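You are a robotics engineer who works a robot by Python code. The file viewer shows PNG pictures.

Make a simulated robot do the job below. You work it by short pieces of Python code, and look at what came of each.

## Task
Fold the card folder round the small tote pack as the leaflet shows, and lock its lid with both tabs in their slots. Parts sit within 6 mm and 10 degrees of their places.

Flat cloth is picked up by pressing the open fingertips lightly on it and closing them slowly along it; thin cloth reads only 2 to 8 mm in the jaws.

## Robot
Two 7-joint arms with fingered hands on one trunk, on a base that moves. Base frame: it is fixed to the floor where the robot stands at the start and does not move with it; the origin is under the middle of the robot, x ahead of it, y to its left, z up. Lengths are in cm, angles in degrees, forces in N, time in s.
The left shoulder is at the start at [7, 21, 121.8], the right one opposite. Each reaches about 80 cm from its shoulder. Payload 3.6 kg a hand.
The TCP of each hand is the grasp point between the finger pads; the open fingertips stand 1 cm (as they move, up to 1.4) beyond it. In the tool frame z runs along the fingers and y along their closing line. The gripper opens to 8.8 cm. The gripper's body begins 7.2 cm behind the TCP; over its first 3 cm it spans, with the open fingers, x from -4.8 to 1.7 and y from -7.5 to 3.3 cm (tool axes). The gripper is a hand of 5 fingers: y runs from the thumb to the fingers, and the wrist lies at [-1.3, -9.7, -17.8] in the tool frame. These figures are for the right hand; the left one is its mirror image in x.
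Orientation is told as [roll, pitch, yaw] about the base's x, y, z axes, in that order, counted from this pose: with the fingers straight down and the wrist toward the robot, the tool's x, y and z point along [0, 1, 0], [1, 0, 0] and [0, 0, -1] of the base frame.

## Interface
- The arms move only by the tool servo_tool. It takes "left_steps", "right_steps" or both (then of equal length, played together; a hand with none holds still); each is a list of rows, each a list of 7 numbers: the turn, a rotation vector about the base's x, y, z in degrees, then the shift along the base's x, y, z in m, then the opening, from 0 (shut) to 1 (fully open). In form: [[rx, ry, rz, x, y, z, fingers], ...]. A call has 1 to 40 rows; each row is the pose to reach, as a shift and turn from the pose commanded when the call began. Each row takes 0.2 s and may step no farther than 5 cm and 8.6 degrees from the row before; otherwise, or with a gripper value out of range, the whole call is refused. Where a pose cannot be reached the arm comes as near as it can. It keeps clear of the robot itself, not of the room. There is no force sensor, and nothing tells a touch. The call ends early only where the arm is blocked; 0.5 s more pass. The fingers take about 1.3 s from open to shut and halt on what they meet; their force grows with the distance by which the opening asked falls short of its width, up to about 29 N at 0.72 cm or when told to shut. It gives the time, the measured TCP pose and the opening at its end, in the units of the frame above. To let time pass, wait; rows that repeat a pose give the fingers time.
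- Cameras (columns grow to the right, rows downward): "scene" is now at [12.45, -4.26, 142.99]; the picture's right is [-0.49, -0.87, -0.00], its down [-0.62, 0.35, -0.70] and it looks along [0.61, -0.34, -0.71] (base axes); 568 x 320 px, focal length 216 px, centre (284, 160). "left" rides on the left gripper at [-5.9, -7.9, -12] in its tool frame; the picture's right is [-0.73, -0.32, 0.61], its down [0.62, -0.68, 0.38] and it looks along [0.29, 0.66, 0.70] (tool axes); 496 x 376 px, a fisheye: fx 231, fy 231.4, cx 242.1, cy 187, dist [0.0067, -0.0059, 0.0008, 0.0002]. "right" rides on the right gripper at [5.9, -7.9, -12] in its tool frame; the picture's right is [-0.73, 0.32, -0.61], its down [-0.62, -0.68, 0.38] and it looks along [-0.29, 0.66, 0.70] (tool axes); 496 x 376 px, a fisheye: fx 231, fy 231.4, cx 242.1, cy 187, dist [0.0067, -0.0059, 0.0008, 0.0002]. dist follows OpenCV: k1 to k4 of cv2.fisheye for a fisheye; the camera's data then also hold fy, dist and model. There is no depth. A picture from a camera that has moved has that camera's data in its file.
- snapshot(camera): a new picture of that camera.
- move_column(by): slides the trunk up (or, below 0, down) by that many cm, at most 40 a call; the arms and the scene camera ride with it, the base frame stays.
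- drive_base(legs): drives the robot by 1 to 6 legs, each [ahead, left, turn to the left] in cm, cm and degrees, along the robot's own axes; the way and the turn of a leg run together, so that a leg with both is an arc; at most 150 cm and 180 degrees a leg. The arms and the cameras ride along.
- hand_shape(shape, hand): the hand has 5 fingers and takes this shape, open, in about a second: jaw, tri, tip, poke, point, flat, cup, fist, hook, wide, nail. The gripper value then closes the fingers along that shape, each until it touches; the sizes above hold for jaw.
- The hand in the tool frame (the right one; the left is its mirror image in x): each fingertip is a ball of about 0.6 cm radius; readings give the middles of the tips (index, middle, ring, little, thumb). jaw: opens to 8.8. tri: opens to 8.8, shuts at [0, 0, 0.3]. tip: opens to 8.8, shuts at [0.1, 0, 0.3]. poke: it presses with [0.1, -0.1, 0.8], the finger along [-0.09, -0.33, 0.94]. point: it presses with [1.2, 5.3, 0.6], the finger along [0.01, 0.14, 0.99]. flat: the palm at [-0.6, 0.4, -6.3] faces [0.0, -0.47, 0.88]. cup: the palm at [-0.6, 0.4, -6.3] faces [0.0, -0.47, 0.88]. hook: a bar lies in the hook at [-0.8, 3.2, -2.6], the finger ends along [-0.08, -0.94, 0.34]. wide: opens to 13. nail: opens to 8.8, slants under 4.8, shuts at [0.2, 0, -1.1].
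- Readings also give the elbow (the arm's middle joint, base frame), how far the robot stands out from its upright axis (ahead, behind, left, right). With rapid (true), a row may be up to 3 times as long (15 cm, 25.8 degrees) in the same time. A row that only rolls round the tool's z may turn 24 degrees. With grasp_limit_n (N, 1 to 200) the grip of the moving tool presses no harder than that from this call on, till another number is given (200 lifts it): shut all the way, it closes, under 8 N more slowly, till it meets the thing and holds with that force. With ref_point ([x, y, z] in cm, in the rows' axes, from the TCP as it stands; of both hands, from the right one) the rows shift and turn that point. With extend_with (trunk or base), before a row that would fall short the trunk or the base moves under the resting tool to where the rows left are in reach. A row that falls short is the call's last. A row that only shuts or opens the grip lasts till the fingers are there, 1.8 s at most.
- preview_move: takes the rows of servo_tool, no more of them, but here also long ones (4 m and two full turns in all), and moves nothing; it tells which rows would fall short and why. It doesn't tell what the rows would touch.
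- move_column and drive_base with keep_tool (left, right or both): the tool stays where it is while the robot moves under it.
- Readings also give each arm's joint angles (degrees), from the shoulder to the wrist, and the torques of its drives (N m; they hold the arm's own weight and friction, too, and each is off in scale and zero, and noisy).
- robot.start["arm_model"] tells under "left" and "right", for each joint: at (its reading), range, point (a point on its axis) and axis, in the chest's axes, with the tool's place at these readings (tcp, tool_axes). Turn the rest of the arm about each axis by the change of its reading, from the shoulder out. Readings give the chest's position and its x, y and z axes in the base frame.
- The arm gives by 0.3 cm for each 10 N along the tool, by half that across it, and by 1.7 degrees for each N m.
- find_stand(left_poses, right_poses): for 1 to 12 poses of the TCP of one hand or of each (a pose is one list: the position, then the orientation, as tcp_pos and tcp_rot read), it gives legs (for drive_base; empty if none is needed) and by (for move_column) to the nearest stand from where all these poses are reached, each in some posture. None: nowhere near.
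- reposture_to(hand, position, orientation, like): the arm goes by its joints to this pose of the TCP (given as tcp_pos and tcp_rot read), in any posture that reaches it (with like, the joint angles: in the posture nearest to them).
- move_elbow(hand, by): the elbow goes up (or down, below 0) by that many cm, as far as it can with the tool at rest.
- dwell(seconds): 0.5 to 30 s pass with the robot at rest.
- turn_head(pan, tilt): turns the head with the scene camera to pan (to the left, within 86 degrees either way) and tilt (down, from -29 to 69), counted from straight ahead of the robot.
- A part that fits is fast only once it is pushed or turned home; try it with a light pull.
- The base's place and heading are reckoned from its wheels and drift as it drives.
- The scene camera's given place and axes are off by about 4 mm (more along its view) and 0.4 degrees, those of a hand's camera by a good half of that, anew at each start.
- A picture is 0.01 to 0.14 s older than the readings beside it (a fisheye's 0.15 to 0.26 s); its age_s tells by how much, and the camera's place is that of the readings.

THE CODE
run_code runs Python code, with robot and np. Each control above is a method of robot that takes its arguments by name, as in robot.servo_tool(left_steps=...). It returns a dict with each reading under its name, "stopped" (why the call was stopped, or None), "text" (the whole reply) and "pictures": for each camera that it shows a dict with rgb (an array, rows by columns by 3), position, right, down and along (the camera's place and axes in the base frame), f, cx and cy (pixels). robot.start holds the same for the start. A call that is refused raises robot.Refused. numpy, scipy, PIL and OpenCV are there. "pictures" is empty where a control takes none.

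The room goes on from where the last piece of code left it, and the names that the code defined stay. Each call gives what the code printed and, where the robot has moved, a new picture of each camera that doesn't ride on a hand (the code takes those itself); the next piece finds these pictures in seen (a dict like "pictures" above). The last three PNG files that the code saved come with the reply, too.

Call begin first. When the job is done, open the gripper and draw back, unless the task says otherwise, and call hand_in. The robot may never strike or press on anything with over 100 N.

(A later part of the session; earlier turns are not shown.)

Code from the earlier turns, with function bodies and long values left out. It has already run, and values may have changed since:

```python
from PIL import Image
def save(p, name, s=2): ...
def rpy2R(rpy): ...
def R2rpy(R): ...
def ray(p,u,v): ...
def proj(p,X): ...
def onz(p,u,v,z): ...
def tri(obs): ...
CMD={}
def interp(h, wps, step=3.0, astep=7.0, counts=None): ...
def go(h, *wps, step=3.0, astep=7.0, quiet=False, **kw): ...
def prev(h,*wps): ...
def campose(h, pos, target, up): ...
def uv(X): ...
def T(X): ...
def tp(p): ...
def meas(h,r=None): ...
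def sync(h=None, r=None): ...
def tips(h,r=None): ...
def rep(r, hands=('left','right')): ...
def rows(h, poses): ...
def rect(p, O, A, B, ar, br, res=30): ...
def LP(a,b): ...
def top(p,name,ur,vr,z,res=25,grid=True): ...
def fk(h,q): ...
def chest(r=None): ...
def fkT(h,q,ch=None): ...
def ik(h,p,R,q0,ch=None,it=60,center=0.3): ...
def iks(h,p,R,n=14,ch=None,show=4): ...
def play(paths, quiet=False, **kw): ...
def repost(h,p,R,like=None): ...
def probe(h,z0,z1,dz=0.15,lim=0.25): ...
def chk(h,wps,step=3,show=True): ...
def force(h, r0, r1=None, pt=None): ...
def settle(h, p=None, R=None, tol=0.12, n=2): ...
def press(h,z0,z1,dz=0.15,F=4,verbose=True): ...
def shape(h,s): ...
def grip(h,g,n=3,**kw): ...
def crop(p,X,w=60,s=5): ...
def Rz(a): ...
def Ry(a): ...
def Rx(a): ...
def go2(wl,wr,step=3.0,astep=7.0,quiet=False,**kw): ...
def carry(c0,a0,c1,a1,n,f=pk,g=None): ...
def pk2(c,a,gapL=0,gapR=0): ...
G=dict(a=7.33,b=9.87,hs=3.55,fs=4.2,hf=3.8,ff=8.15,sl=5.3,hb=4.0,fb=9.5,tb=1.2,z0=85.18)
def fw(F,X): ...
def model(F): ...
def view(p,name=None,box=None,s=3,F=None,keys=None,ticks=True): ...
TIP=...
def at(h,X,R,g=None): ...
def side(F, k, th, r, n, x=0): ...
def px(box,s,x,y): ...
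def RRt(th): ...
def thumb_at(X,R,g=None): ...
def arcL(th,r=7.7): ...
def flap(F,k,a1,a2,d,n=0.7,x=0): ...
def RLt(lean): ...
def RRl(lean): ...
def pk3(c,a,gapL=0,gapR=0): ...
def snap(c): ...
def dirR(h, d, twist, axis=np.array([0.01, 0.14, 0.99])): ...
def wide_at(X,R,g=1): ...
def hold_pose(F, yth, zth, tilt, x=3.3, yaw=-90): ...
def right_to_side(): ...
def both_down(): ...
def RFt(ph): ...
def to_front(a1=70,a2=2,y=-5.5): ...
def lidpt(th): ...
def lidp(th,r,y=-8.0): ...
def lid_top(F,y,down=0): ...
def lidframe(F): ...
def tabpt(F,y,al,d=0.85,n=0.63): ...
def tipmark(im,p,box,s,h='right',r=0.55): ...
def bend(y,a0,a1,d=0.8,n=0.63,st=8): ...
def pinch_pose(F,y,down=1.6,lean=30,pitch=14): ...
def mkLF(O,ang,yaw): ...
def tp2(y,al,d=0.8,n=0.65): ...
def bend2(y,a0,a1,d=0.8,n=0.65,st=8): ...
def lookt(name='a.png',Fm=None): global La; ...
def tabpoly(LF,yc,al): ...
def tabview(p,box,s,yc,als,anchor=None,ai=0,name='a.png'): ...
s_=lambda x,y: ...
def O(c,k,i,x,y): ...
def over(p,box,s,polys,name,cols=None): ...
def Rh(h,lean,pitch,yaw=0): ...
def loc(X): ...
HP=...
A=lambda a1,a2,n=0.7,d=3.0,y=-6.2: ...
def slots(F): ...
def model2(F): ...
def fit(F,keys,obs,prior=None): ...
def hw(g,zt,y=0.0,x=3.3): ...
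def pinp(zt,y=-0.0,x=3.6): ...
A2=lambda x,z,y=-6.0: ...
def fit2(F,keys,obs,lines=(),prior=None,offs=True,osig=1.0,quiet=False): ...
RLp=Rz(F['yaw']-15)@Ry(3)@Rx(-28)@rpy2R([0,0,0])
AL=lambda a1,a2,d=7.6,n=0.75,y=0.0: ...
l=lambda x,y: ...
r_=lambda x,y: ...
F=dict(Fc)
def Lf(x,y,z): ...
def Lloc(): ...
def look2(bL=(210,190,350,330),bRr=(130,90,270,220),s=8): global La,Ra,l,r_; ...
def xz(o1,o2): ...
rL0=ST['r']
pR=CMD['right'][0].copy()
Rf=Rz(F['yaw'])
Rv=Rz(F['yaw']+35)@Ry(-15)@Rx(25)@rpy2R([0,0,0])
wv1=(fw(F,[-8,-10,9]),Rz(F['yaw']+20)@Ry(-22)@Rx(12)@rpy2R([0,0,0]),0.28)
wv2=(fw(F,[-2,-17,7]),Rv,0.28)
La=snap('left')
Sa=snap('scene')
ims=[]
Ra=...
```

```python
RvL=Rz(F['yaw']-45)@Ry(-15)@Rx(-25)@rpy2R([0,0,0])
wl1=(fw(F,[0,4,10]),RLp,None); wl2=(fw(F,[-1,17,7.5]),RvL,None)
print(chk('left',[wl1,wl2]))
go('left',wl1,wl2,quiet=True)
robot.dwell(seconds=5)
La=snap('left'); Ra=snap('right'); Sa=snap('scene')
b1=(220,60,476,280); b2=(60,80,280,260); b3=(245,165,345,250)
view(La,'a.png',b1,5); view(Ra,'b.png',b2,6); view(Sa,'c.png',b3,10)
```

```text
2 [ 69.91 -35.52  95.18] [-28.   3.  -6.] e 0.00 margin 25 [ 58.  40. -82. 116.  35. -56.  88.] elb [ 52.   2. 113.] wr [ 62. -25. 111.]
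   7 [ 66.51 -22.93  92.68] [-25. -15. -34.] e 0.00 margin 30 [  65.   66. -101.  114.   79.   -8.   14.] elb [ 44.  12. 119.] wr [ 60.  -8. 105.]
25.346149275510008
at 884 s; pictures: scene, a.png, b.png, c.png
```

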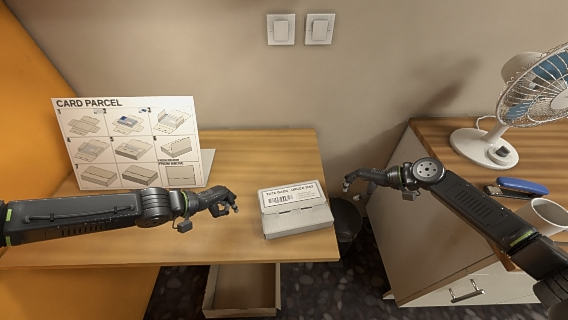

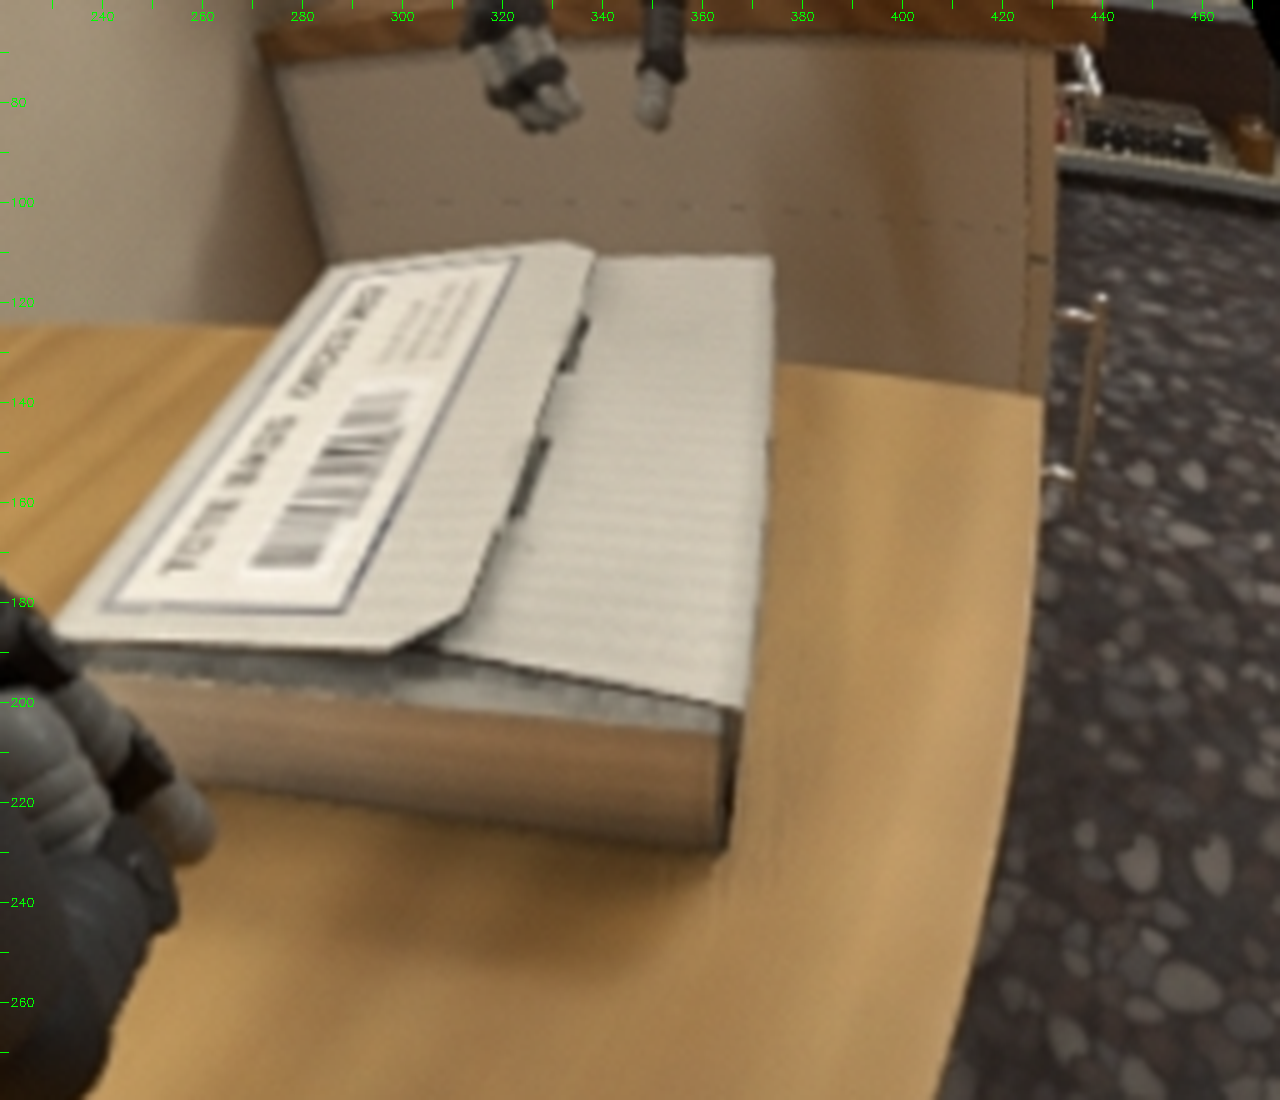

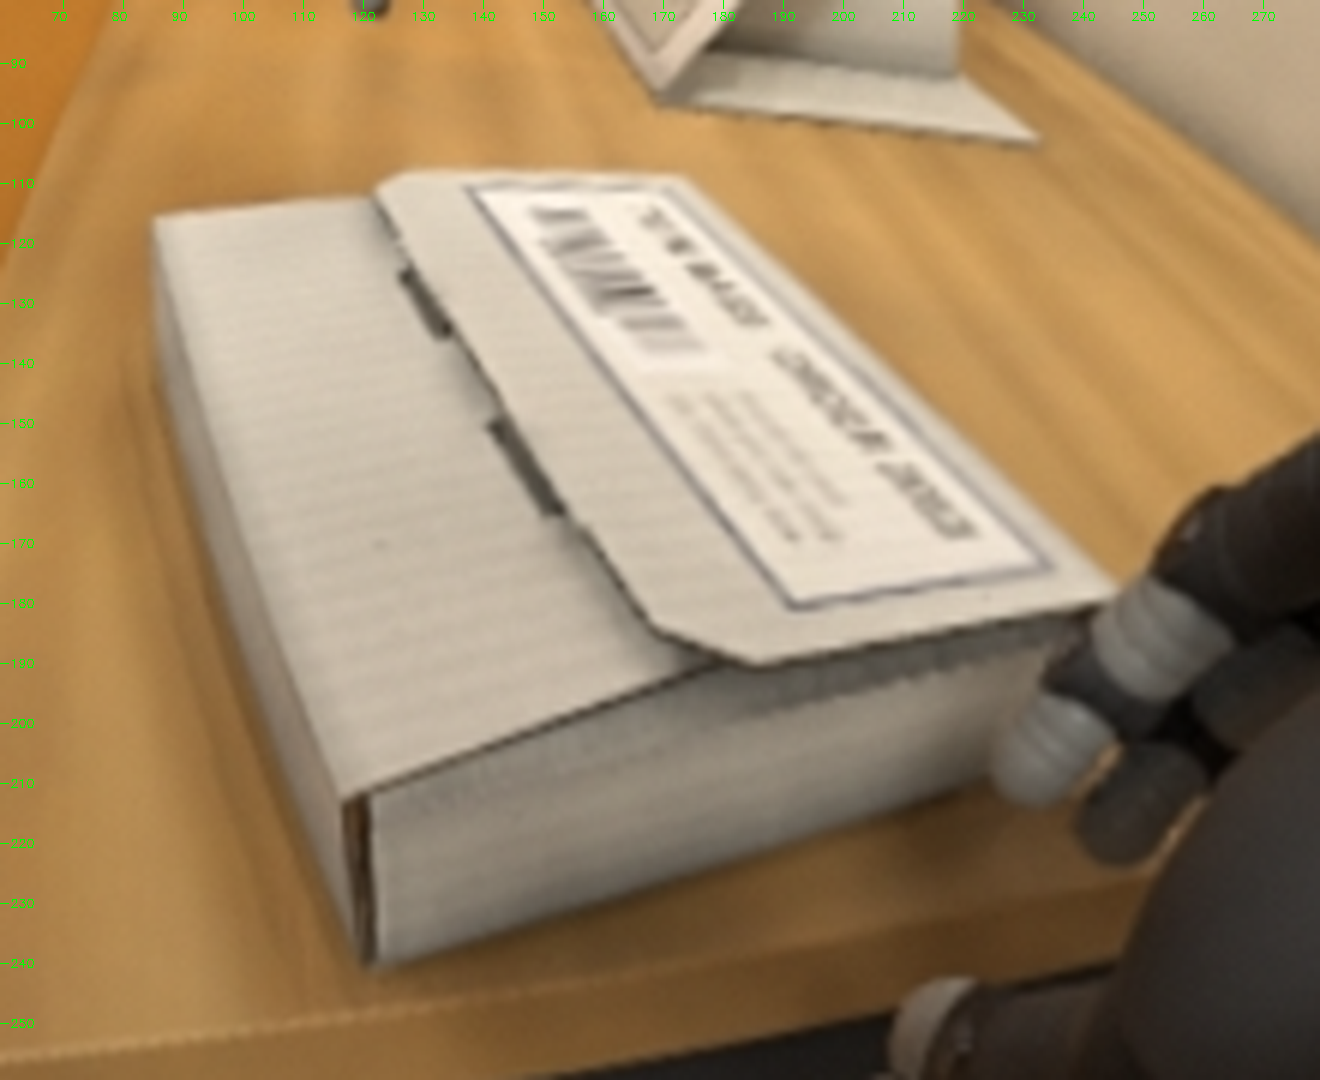

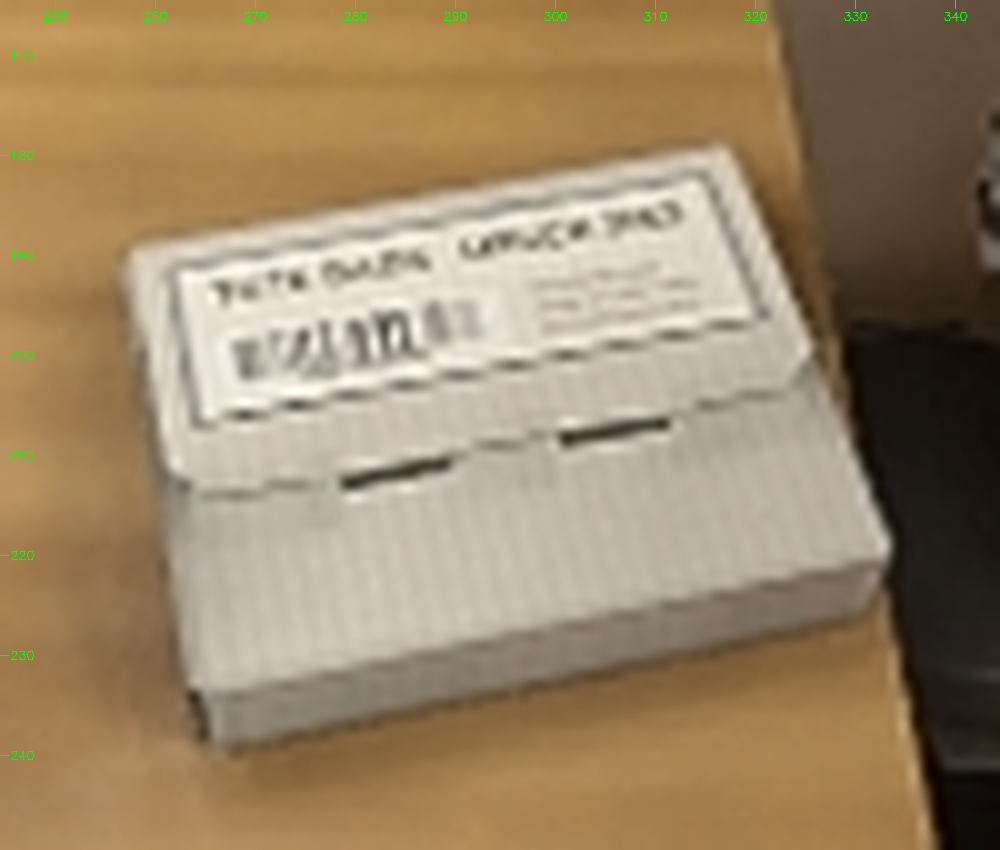

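```python
l=lambda x,y:(La,)+px(b1,5,x,y); r_=lambda x,y:(Ra,)+px(b2,6,x,y); s_=lambda x,y:(Sa,)+px(b3,10,x,y)
for n,o in {'FwL':[l(742,709),r_(153,217)],'FwR':[l(773,257),r_(342,800)],'lid chamL':[l(385,651),r_(400,172)],'lid topL':[l(465,609),r_(375,196)],'lid chamR':[l(566,240),r_(757,664)],'lid topR':[l(595,253),r_(650,624)],'BL':[l(50,636),r_(683,175)],'BR':[l(330,266),r_(1120,592)]}.items():
    X,e=tri(o); print(n,np.round(loc(X),2),e)
obs=[O(l,'Fw',1,742,709),O(l,'Fw',2,773,257),O(l,'Fw',0,726,853),O(l,'Bf',1,385,651),O(l,'Bf',2,465,609),O(l,'Bf',3,595,253),O(l,'Bf',4,566,240),O(l,'Bf',5,330,266),O(l,'Bf',0,50,636),O(l,'Lw',1,722,731),
     O(r_,'Fw',1,153,217),O(r_,'Fw',2,342,800),O(r_,'Fw',3,368,970),O(r_,'Bf',1,400,172),O(r_,'Bf',2,375,196),O(r_,'Bf',3,650,624),O(r_,'Bf',4,757,664),O(r_,'Bf',0,683,175),O(r_,'Rw',1,376,832),
     O(s_,'Fw',1,203,692),O(s_,'Fw',2,888,552),O(s_,'Fw',0,222,752),O(s_,'Bf',0,133,245),O(s_,'Bf',5,727,143),O(s_,'Lw',1,182,693),
     O(r_,'SL',0,398,276),O(r_,'SL',3,438,339),O(r_,'SR',0,486,427),O(r_,'SR',3,548,517),O(l,'SL',0,527,517),O(l,'SL',3,551,438),O(l,'SR',0,575,373),O(l,'SR',3,589,316)]
lines=[O(l,'Lw',(0,3),400,805),O(l,'Lw',(0,3),225,785),O(l,'Lw',(1,2),150,678),O(l,'Lw',(1,2),500,710),O(r_,'Rw',(0,3),700,868),O(r_,'Rw',(0,3),980,780),O(r_,'Rw',(1,2),800,706),O(r_,'Rw',(1,2),1000,653),O(r_,'Fw',(0,3),230,640),O(l,'Ff',(0,1),450,652),O(r_,'Ff',(2,3),700,667)]
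F=fit2(F,['u','v','yaw','B1','B2','F1','F2','L1','R1'],obs,lines)
view(La,'a.png',b1,5,F); view(Ra,'b.png',b2,6,F)
```

```text
FwL [-8.11  9.79  3.99] [array([1.5, 0.3]), array([ 0.9, -0.2])]
FwR [-7.89 -9.89  3.96] [array([1.1, 0.2]), array([ 1.9, -0.6])]
lid chamL [-1.6  10.02  4.72] [array([2.1, 1.2]), array([ 1.3, -0.7])]
lid topL [-2.67  8.55  4.67] [array([1.4, 0.7]), array([ 0.9, -0.5])]
lid chamR [-1.28 -9.73  4.67] [array([0.9, 0.5]), array([ 1.5, -1. ])]
lid topR [-2.47 -8.41  4.71] [array([1.2, 0.6]), array([ 1.9, -1.1])]
BL [ 6.53 10.03  4.35] [array([0.4, 0.4]), array([ 0.3, -0.3])]
BR [ 6.96 -9.42  4.28] [array([1. , 0.9]), array([ 1.4, -1.3])]
{'u': 70.21, 'v': -39.55, 'yaw': 11.29, 'B1': 89.44, 'B2': 86.82, 'F1': 87.44, 'F2': 88.86, 'L1': 85.18, 'R1': 86.08} off [-1.2 -1.2 -1.6 -0.9  0.2 -0.9] res [-0.3  0.6 -0.3 -0.2 -0.8 -0.5  1.   0.  -0.2  0.8  0.4 -0.9  0.2 -0.4  0.7  0.3 -1.2  0.8  1.3  0.6 -0.4  0.2  1.   0.3  0.4 -0.3  0.3 -0.2 -0.9 -1.4  1.6
  1.   0.1  0.4 -0.   1.  -1.7 -1.3 -0.   0.2 -0.2  0.6 -1.2 -0.8  0.2  0.3  0.   0.4  1.   0.1 -0.5 -0.4 -0.4  0.3 -0.1 -0.7 -0.2  0.3 -0.4  0.1  0.3  0.1
 -0.1 -0.3  0.6  0.2 -0.7  0.4  0.5 -0.4 -0.1 -0.2  1.   1.3 -1.9  0.1 -0.3 -1.2 -1.2 -1.6 -0.9  0.2 -0.9]
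at 884 s; pictures: a.png, b.png
```

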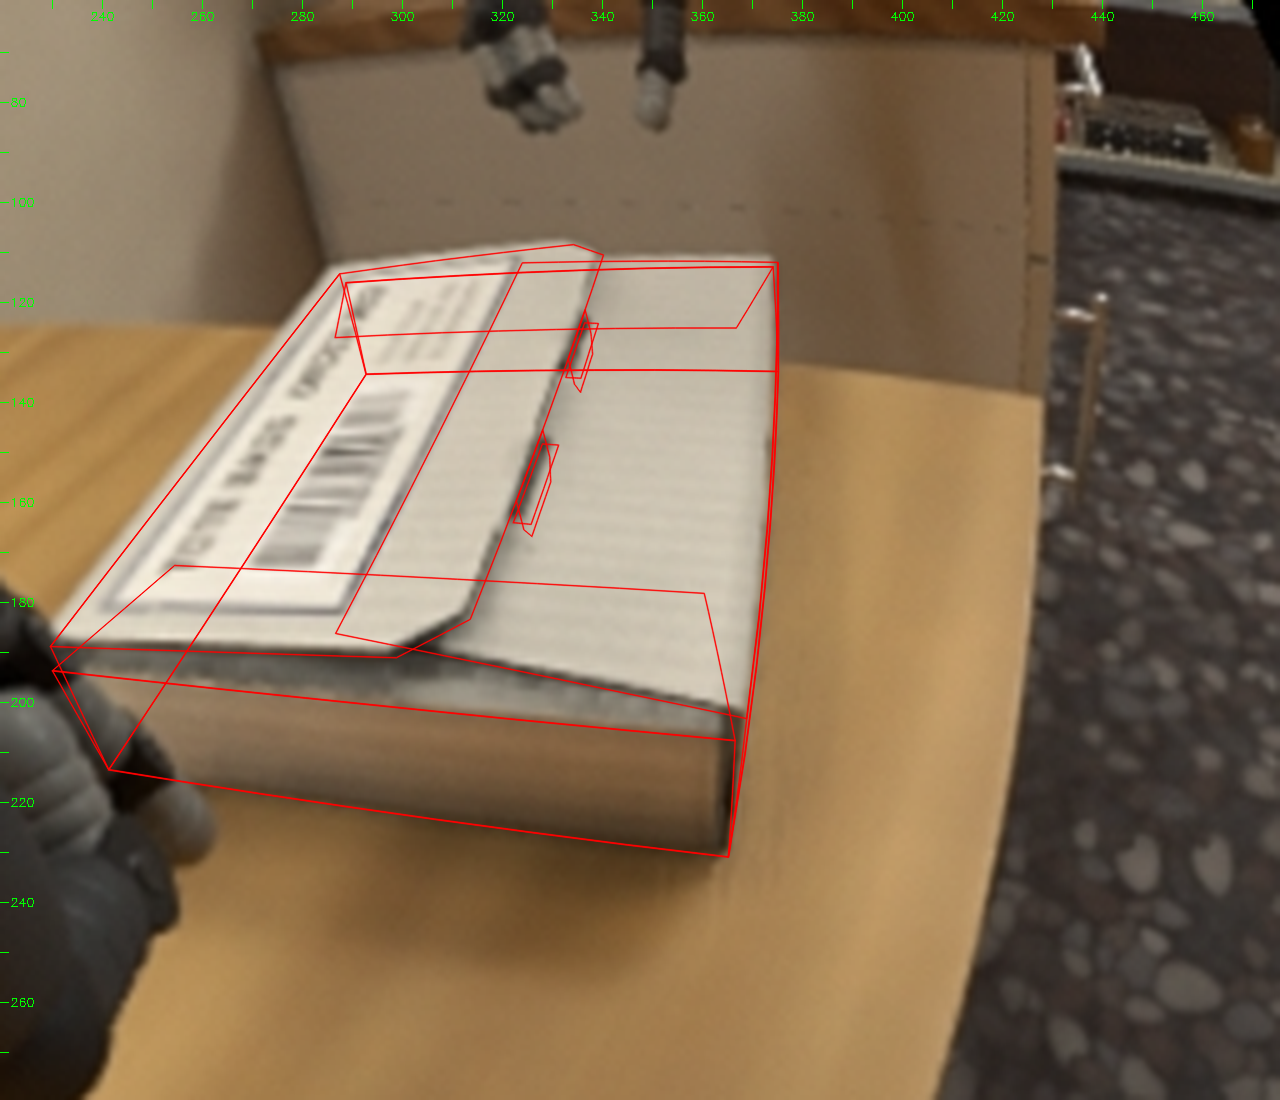

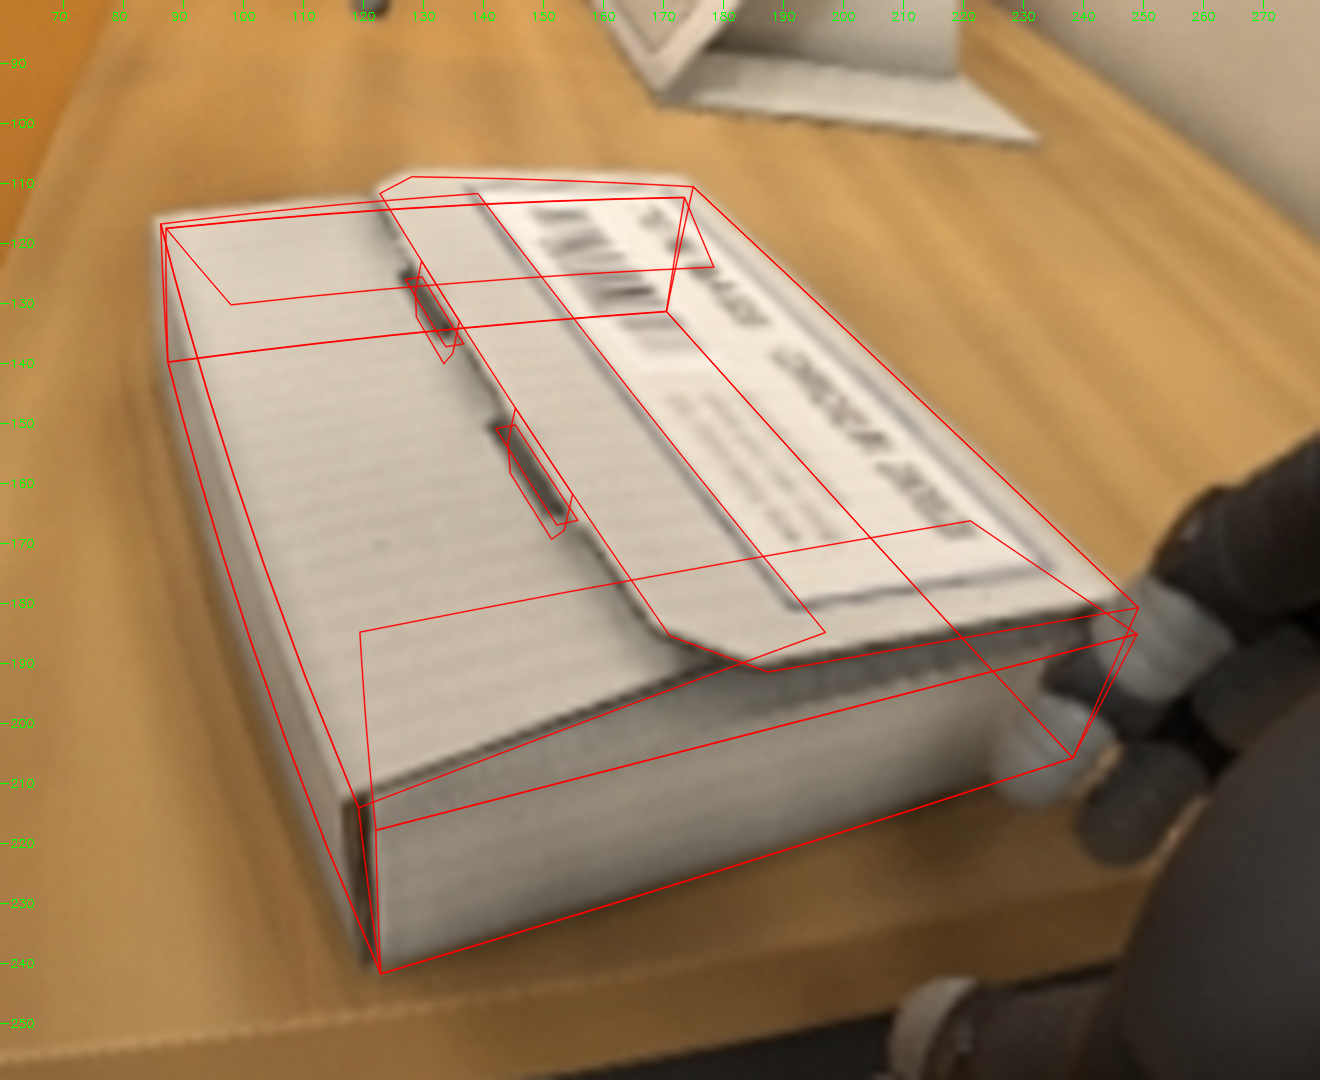

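```python
P0=tp(robot.start['pictures']['scene'])
Image.fromarray(P0['rgb']).resize((1136,640),Image.LANCZOS).save('a.png')
```

```text
at 884 s; pictures: a.png
```

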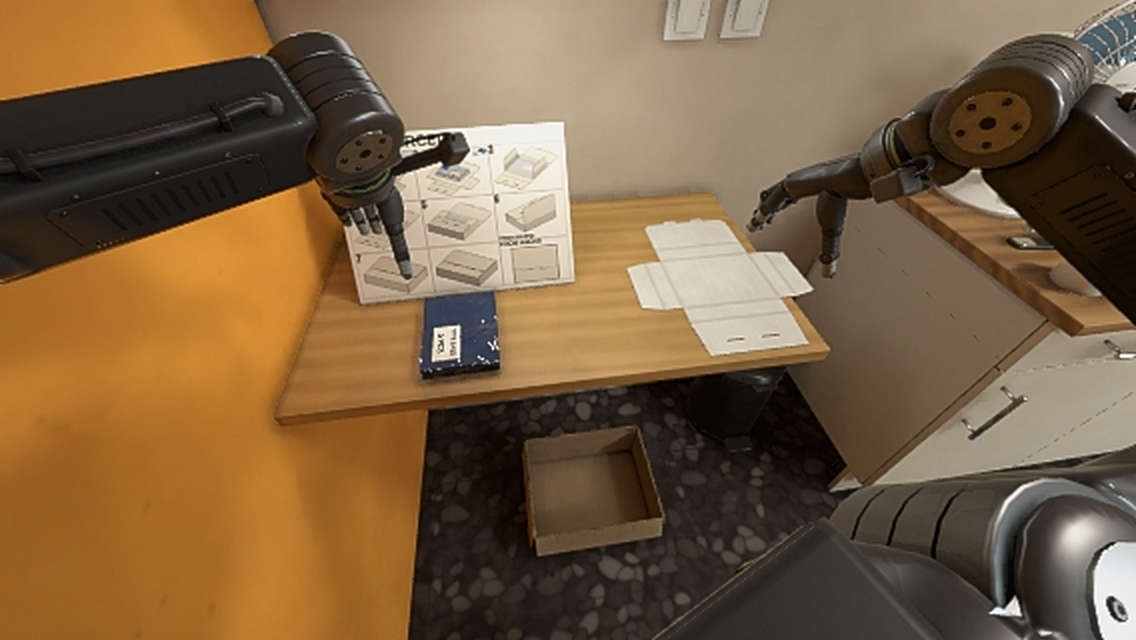

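```python
c=[onz(P0,x/2-0.25,y/2-0.25,85.18) for x,y in [(710,355),(808,344),(645,228),(726,220),(628,268),(812,290),(642,310),(783,252)]]
print(np.round(c,1))
for x,y in [(829,350),(712,193),(277,414)]: print(np.round(onz(P0,x/2-0.25,y/2-0.25,85.1),1))
top(P0,'a.png',(52,104),(-60,-12),85.18,res=18)
```

```text
[[ 58.2 -29.5  85.2]
 [ 58.6 -47.8  85.2]
 [ 98.1 -27.9  85.2]
 [ 99.1 -48.4  85.2]
 [ 83.7 -20.6  85.2]
 [ 72.2 -56.   85.2]
 [ 70.7 -20.5  85.2]
 [ 85.1 -56.1  85.2]]
[ 56.9 -50.8  85.1]
[112.2 -49.7  85.1]
[55.  41.3 85.1]
at 884 s; pictures: a.png
```

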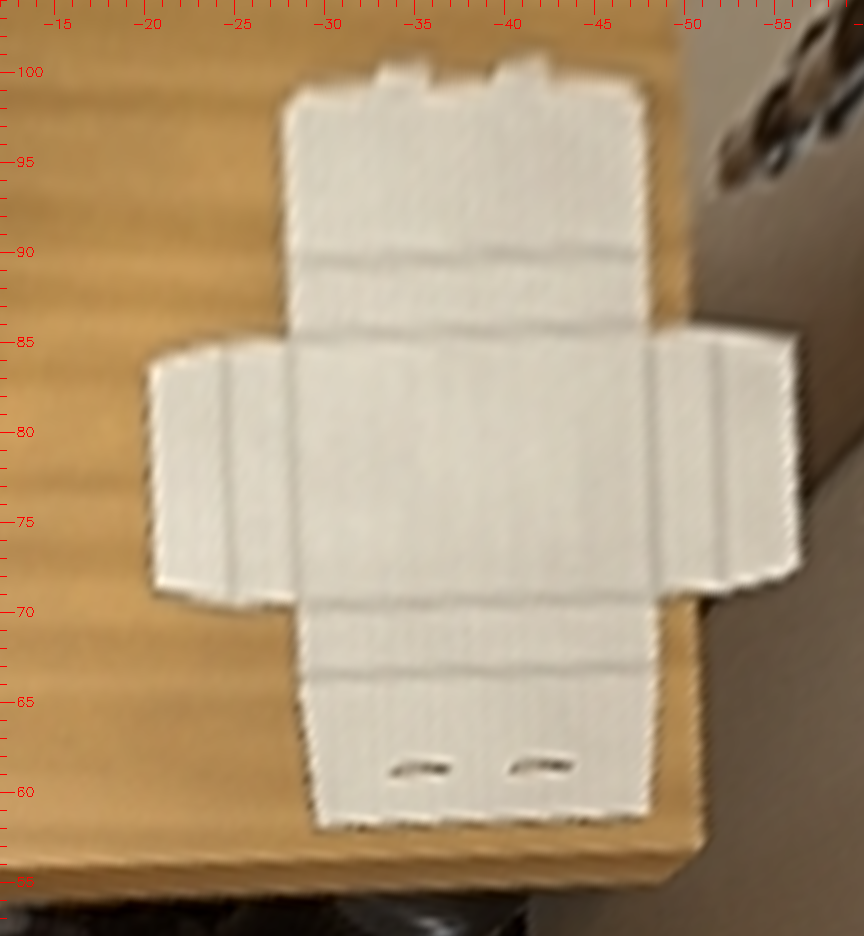

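```python
go('left',(fw(F,[-1,13,13]),Rz(F['yaw']-60)@Rx(-10)@rpy2R([0,0,0]),None),quiet=True)
shape('left','wide'); grip('left',0.45,6)
RH=Rz(F['yaw'])@rpy2R([0,0,-90])
print(chk('left',[pinp(10,2,-0.6),pinp(5.8,0,-0.6)]))
go('left',pinp(10,2,-0.6),pinp(7,0,-0.6),quiet=True); go('left',pinp(5.7,0,-0.6),step=0.5,quiet=True)
print(loc(tips('left')))
z=CMD['left'][0][2]
r0=press('left',z,z-1.6,0.15,F=10)
print(loc(tips('left')))
robot.dwell(seconds=0.5)
La=snap('left'); Ra=snap('right')
view(La,'a.png',(160,40,496,376),3); view(Ra,'b.png',b2,6)
```

```text
3 [ 69.23 -37.7   95.48] [  0.   0. -79.] e 0.00 margin 35 [ 75.  31. -93. 101.  82. -46. -11.] elb [ 57.  -2. 118.] wr [ 69. -28. 113.]
   5 [ 69.62 -39.66  91.28] [  0.   0. -79.] e 0.00 margin 35 [ 67.  27. -89.  94.  76. -46. -13.] elb [ 56.  -4. 114.] wr [ 69. -30. 109.]
28.5119207573169
[[-1.03 -3.52  5.71]
 [ 0.31 -3.61  5.82]
 [ 1.7  -3.7   6.13]
 [ 3.02 -3.74  7.17]
 [-0.56  3.6   5.89]]
cmd 91.03 tcp 91.11 F [-0.89  1.67  2.43] tipz [90.71 90.83 91.14 92.18 90.91]
cmd 90.88 tcp 91.07 F [-1.    1.8   2.48] tipz [90.68 90.79 91.1  92.15 90.86]
cmd 90.73 tcp 90.66 F [-0.48  1.25  1.77] tipz [90.27 90.38 90.69 91.74 90.45]
cmd 90.58 tcp 90.60 F [-0.26  0.94  2.62] tipz [90.3  90.33 90.63 91.68 90.39]
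cmd 90.43 tcp 90.51 F [-0.54  0.61  2.97] tipz [90.21 90.24 90.55 91.6  90.3 ]
cmd 90.28 tcp 90.43 F [-1.4  0.9  4. ] tipz [90.13 90.16 90.47 91.52 90.22]
cmd 90.13 tcp 90.38 F [-0.96  0.14  5.75] tipz [90.09 90.12 90.43 91.47 90.16]
cmd 89.98 tcp 90.33 F [-1.91  1.37  9.31] tipz [90.03 90.06 90.37 91.42 90.12]
cmd 89.83 tcp 90.25 F [-1.76  1.34 10.14] tipz [89.94 89.99 90.29 91.35 89.99]
[[-1.1  -3.63  4.76]
 [ 0.36 -3.61  4.81]
 [ 1.64 -3.73  5.11]
 [ 2.94 -3.77  6.17]
 [-0.62  3.56  4.81]]
at 898 s; pictures: scene, a.png, b.png
```

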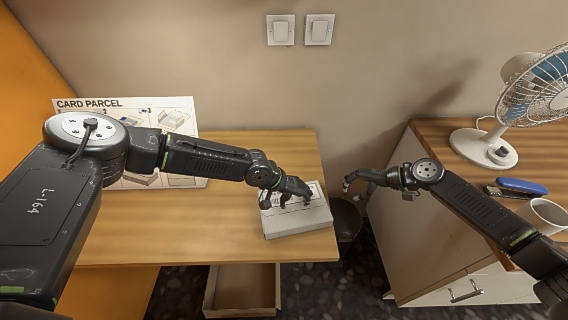

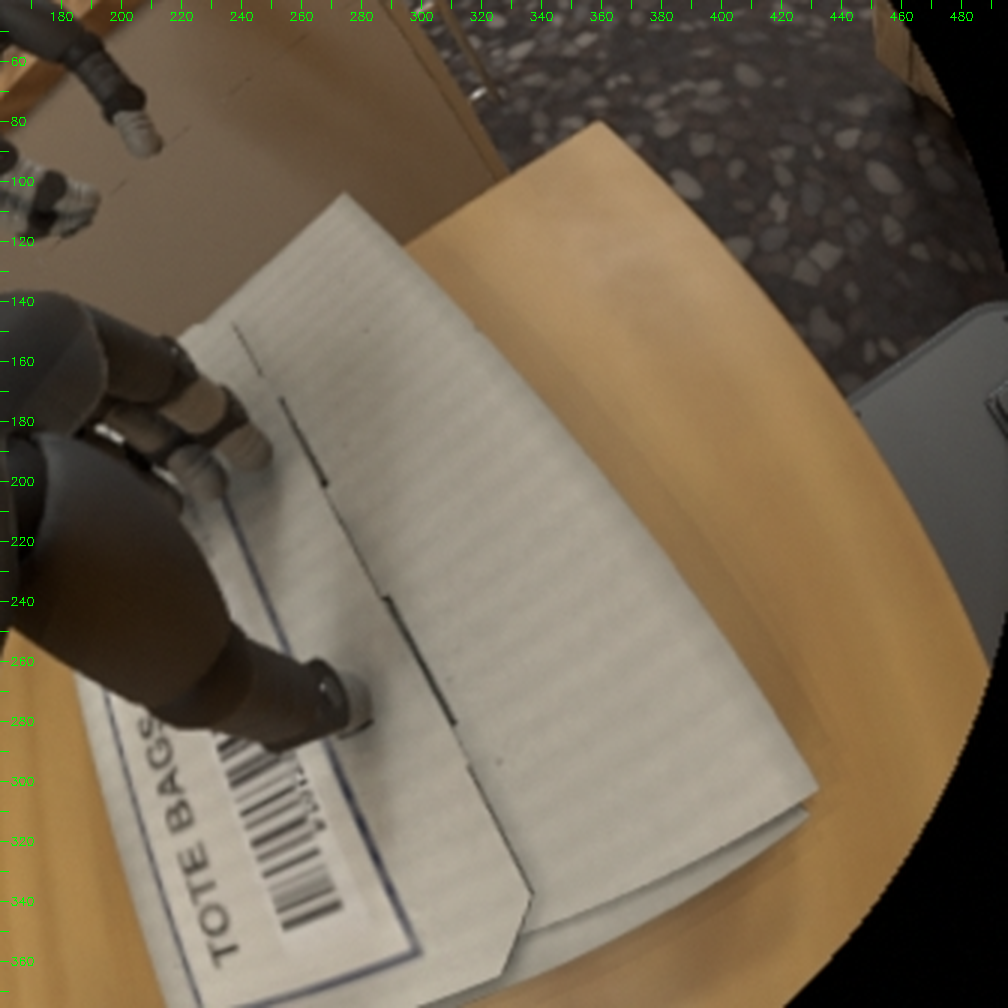

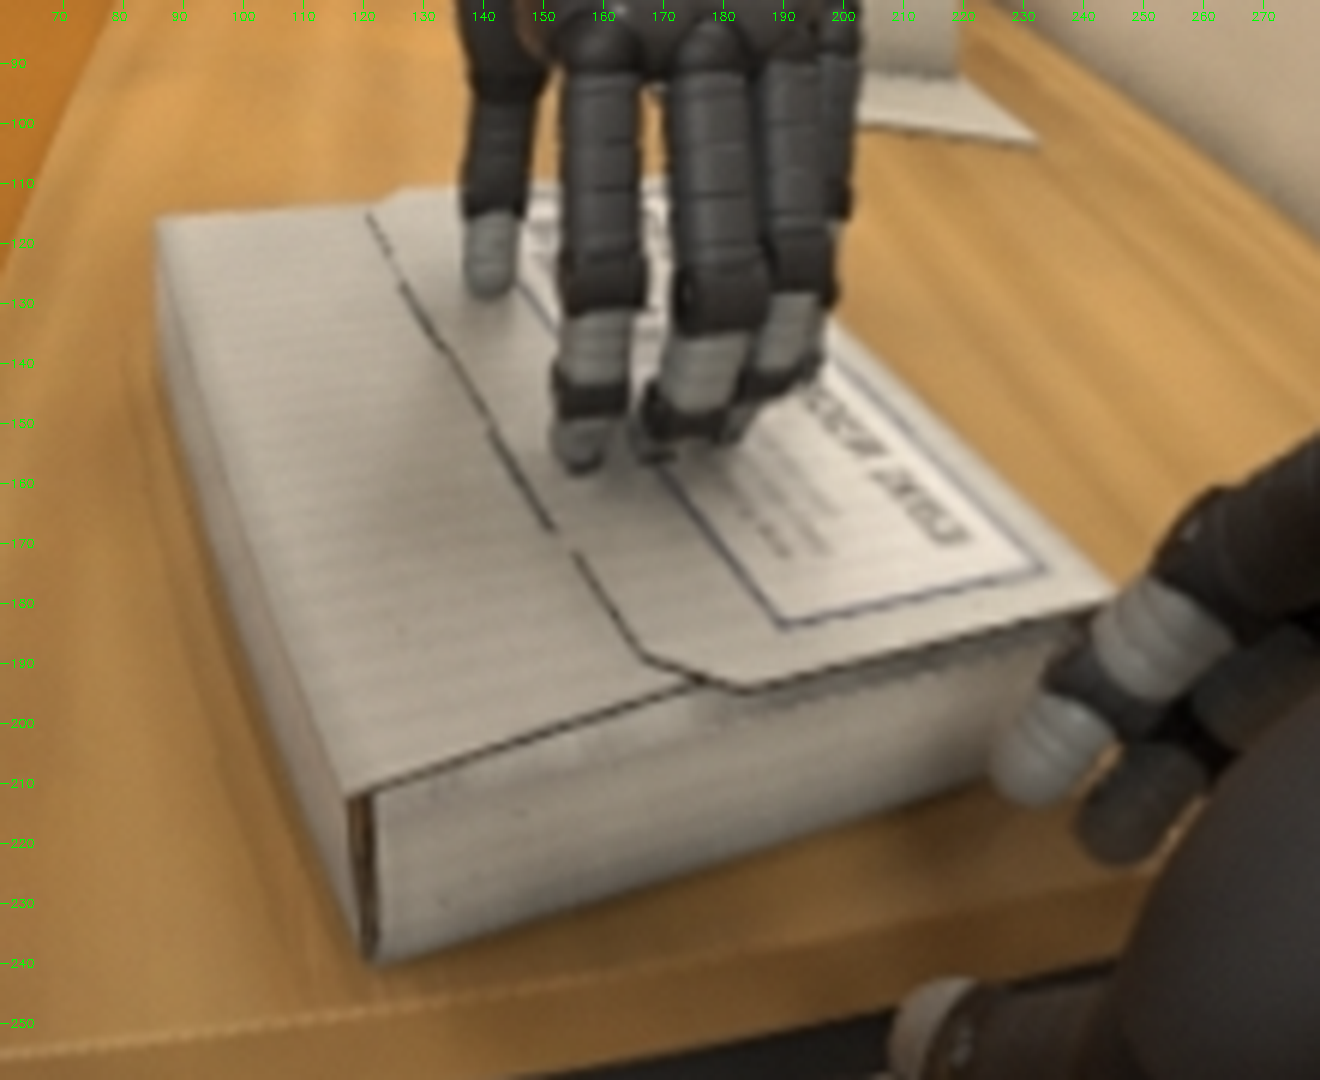

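```python
p0,R0_=CMD['left'][0].copy(),CMD['left'][1].copy(); p0[2]+=0.15
c0=np.array([F['u'],F['v'],0]); a0=F['yaw']; c1=np.array([77.0,-37.8,0]); a1=1.5
def slidep(t):
    Rr=Rz((a1-a0)*t); return (c0+(c1-c0)*t+Rr@(p0-c0),Rr@R0_,0.45)
print(chk('left',[slidep(0.5),slidep(1)]))
go('left',slidep(0),quiet=True)
play({'left':[slidep(t) for t in np.linspace(0,0.5,14)[1:]]})
robot.dwell(seconds=0.5)
print(force('left',r0))
Fc=dict(F); Fc.update(u=(c0[0]+c1[0])/2,v=(c0[1]+c1[1])/2,yaw=(a0+a1)/2,B2=90,F2=92)
La=snap('left'); Ra=snap('right')
view(La,'a.png',(160,40,496,376),3,Fc); view(Ra,'b.png',(80,60,300,260),5,Fc)
```

```text
1 [ 73.01 -38.74  89.98] [  0.   0. -84.] e 0.00 margin 39 [ 71.  24. -95.  82.  94. -42. -33.] elb [ 57.  -6. 116.] wr [ 73. -29. 108.]
   3 [ 76.4  -37.82  89.98] [  0.   0. -88.] e 0.00 margin 28 [ 66.  20. -83.  69.  97. -53. -49.] elb [ 57.  -8. 114.] wr [ 77. -28. 108.]
27.797554737023702
t=902.1 stopped=None chestz=125.4
  left pos [ 72.81 -38.91  90.2 ] rpy [  0.1  -0.1 -83.7] gap 5.82 | err [-0.2  -0.17  0.22] 0.2deg | q [81.7, 22.1, -110.6, 83.4, 106.4, -32.0, -34.6] elbow [ 59.  -6. 120.]
[-2.35 -0.49  6.02]
at 903 s; pictures: scene, a.png, b.png
```

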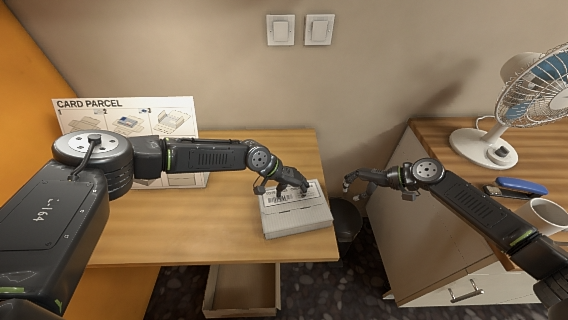

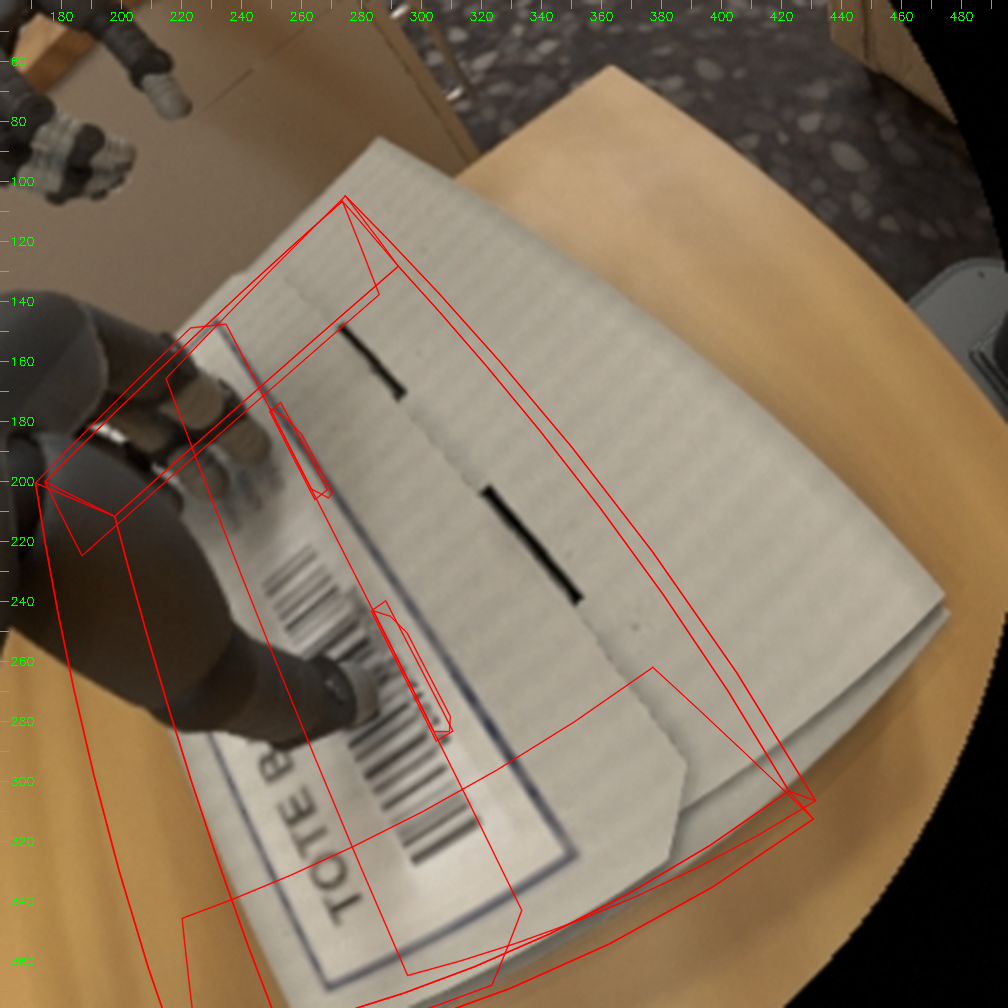

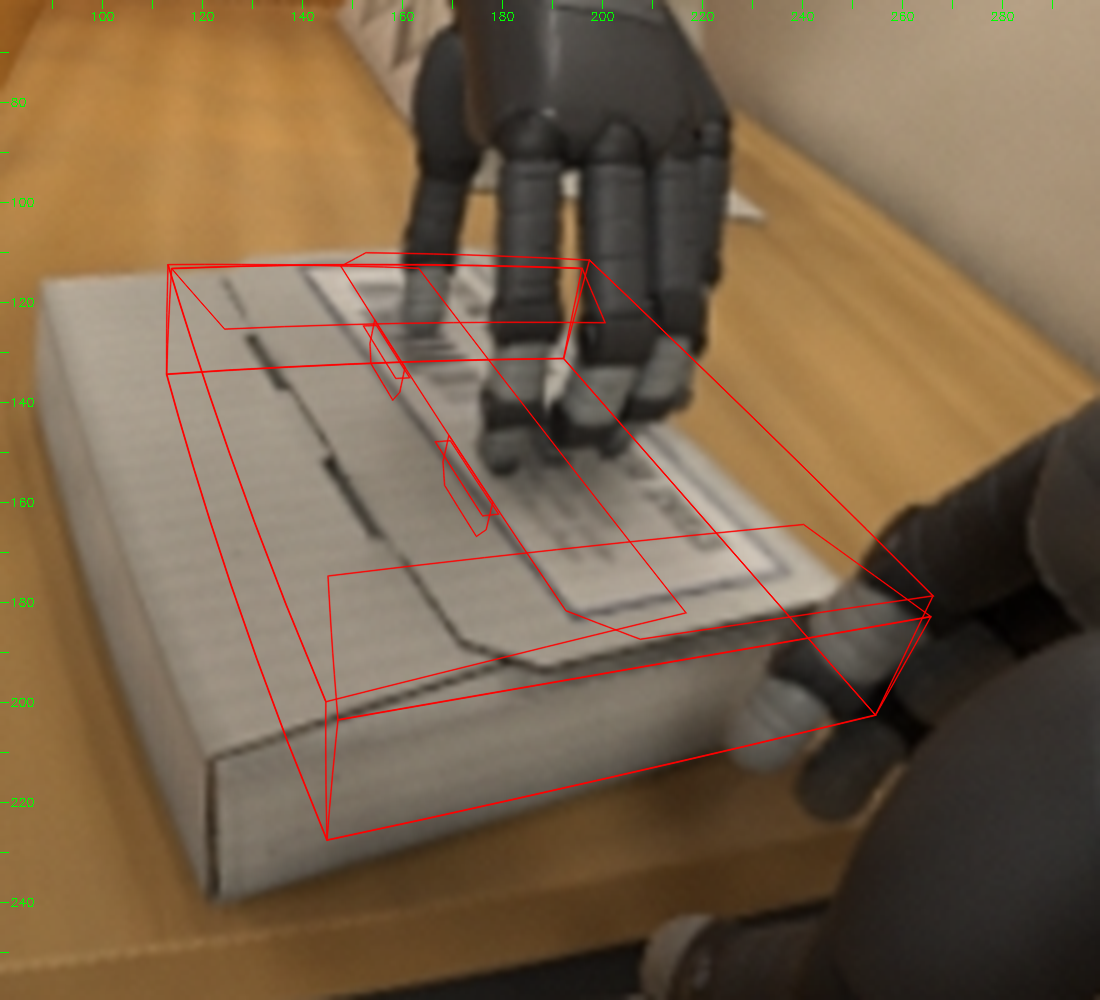

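```python
pL=CMD['left'][0].copy()
go('left',(pL+[0,0,1.2],None,None),step=0.3,quiet=True)
go('left',(pL+[-1,3,7],None,None),(fw(F,[-3,15,13]),Rz(F['yaw']-45)@Rx(-20)@rpy2R([0,0,0]),None),quiet=True)
shape('left','point'); shape('right','point')
def pushw(u,v,yaw,x=-8.05,z=2.3,dy=0):
    Rf=Rz(yaw); out=[]
    for h,s in (('left',1),('right',-1)):
        R=Rz(yaw-s*22)@Rx(-s*28)@rpy2R([0,0,0])
        out.append(at(h,np.array([u,v,G['z0']])+Rf@[x,s*(6.5+dy),z],R))
    return out
W=[pushw(F['u'],F['v'],F['yaw'],-8.5,9,3),pushw(F['u'],F['v'],F['yaw'],-9.3,5.5),pushw(F['u'],F['v'],F['yaw'],-9.2),pushw(77,-37.8,1.5)]
for i,h in enumerate(('left','right')): print(h,chk(h,[w[i] for w in W]))
```

```text
3 [ 55.14 -29.94  93.75] [-28.   0. -11.] e 0.00 margin 1 [ 42.  59. -85. 143.  12. -56.  94.] elb [ 42.  10. 112.] wr [ 47. -19. 109.]
   5 [ 54.94 -33.04  90.25] [-28.   0. -11.] e 0.00 margin 7 [ 32.  51. -80. 137.   7. -58.  91.] elb [ 42.   7. 107.] wr [ 47. -22. 105.]
   7 [ 55.04 -33.02  87.05] [-28.   0. -11.] e 0.00 margin 12 [ 24.  49. -76. 132.   4. -54.  88.] elb [ 40.   6. 105.] wr [ 47. -22. 102.]
   11 [ 64.32 -28.76  87.05] [-28.  -0. -20.] e 0.00 margin 29 [ 39.  53. -75. 115.  38. -35.  60.] elb [ 44.   8. 110.] wr [ 59. -16. 102.]
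left 0.5149873573238608
   4 [ 59.98 -54.2   93.75] [28.  0. 33.] e 0.00 margin 21 [ 20.  72. -46. 123.  85. -39.   9.] elb [ 35. -86. 115.] wr [ 57. -67. 109.]
   6 [ 58.61 -51.42  90.25] [28.  0. 33.] e 0.00 margin 21 [ 18.  67. -50. 123.  74. -36.  15.] elb [ 36. -85. 113.] wr [ 56. -65. 105.]
   8 [ 58.71 -51.4   87.05] [28.  0. 33.] e 0.00 margin 26 [ 17.  64. -52. 118.  74. -34.  11.] elb [ 36. -84. 111.] wr [ 56. -65. 102.]
   11 [ 64.81 -47.5   87.05] [28.  0. 23.] e 0.00 margin 32 [ 22.  52. -51. 112.  57. -40.  30.] elb [ 39. -80. 107.] wr [ 60. -60. 102.]
right 20.91201941054618
at 910 s; pictures: scene
```

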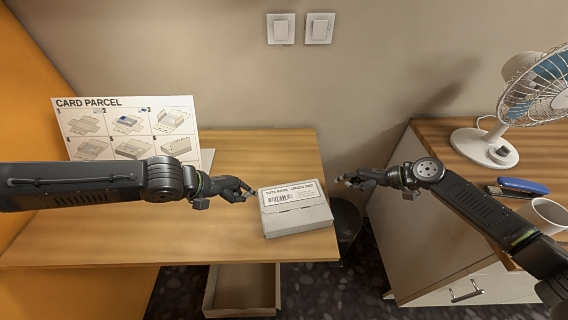

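```python
def pushw(u,v,yaw,x=-8.05,z=2.3,dy=0):
    Rf=Rz(yaw); out=[]
    for h,s,R in (('left',1,Rz(-32)@Ry(-8)@Rx(-26)@rpy2R([0,0,0])),('right',-1,Rz(26)@Ry(-6)@Rx(26)@rpy2R([0,0,0]))):
        out.append(at(h,np.array([u,v,G['z0']])+Rf@[x,s*(6.5+dy),z],R))
    return out
W=[pushw(F['u'],F['v'],F['yaw'],-8,8,3),pushw(F['u'],F['v'],F['yaw'],-9.4,5.5),pushw(F['u'],F['v'],F['yaw'],-9.3),pushw(77,-37.8,1.5)]
for i,h in enumerate(('left','right')):
    print(h,chk(h,[w[i] for w in W],show=False)); Hh=HP['point']*([-1,1,1] if h=='left' else 1)
    w=pushw(F['u'],F['v'],F['yaw'])[i]; print(np.round(loc(w[0]+Hh@w[1].T),1).tolist())
print(prev('left',W[0][0],W[1][0],W[2][0])['text'][:22]); print(prev('right',W[0][1],W[1][1],W[2][1])['text'][:22])
```

```text
left 10.564526655100622
[[-8.1, 6.5, 2.3], [-7.9, 7.6, 4.1], [-7.7, 9.4, 6.6], [-8.0, 11.4, 8.6], [-7.4, 11.6, 6.1], [-6.5, 12.6, 5.8], [-5.7, 13.9, 5.5], [-9.4, 12.4, 4.2], [-8.5, 13.5, 4.2], [-7.9, 14.6, 4.3], [-10.8, 12.2, 4.4], [-12.5, 15.1, 5.2]]
right 16.245879943345088
[[-8.1, -6.5, 2.3], [-8.3, -7.5, 4.1], [-9.0, -9.2, 6.7], [-10.1, -10.8, 8.7], [-9.8, -11.3, 6.2], [-9.5, -12.6, 5.9], [-9.4, -14.1, 5.6], [-11.9, -11.0, 4.4], [-11.8, -12.4, 4.3], [-11.8, -13.7, 4.5], [-13.1, -10.1, 4.6], [-16.0, -11.9, 5.5]]
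every row is in reach
left fingertips at the last pose, as now bent (base frame): [[41.8, -54.9, 87.4], [41.5, -47.8, 90.2], [42.5, -46.9, 90.0], [43.4, -46.2, 89.9], [40.9, -52.3, 89.4]]
every row is in reach

every row is in reach
right fingertips at the last pose, as now bent (base frame): [[39.7, -67.7, 87.7], [33.5, -71.9, 90.3], [33.4, -73.2, 89.8], [33.5, -74.4, 89.7], [36.8, -68.6, 89.6]]
every row is in reach
at 910 s; pictures: scene
```

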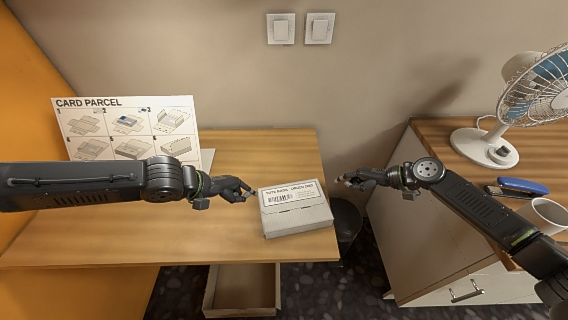

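```python
go2([w[0] for w in W[:2]],[w[1] for w in W[:2]],quiet=True)
go2([W[2][0]],[W[2][1]],step=0.8,quiet=True)
ws=[pushw(F['u'],F['v'],F['yaw'],x) for x in (-8.9,-8.5,-8.2)]+[pushw(c0[0]+(c1[0]-c0[0])*t,c0[1]+(c1[1]-c0[1])*t,a0+(a1-a0)*t,-8.1) for t in np.linspace(0,1,26)]
play({'left':[w[0] for w in ws],'right':[w[1] for w in ws]})
ws=[pushw(77,-37.8,1.5,-9.5),pushw(77,-37.8,1.5,-10.5,6,2)]
go2([w[0] for w in ws],[w[1] for w in ws],step=0.8,quiet=True)
robot.dwell(seconds=1)
La=snap('left'); Ra=snap('right'); Sa=snap('scene')
F.update(u=77,v=-37.8,yaw=1.5)
view(La,'a.png',(200,0,496,260),4,F); view(Ra,'b.png',(60,0,340,260),4,F); view(Sa,'c.png',(230,150,350,250),8,F)
```

```text
Traceback (most recent call last):
  File "code161", line 5, in <module>
    play({'left':[w[0] for w in ws],'right':[w[1] for w in ws]})
    ~~~~^^^^^^^^^^^^^^^^^^^^^^^^^^^^^^^^^^^^^^^^^^^^^^^^^^^^^^^^
  File "code18", line 6, in play
    a={h+'_steps':rows(h,v[i:i+40]) for h,v in paths.items()}
                  ~~~~^^^^^^^^^^^^^
  File "code8", line 27, in rows
    return [list(map(float,np.r_[Tm@np.degrees(Rot.from_matrix(R2@R.T).as_rotvec()), Tm@(p2-p)/100, np.clip(g2,0,1)])) for p2,R2,g2 in poses]
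                                                                                                    ~~~~~~~^^^^^^^^
TypeError: '>=' not supported between instances of 'NoneType' and 'int'
at 914 s; pictures: scene
```

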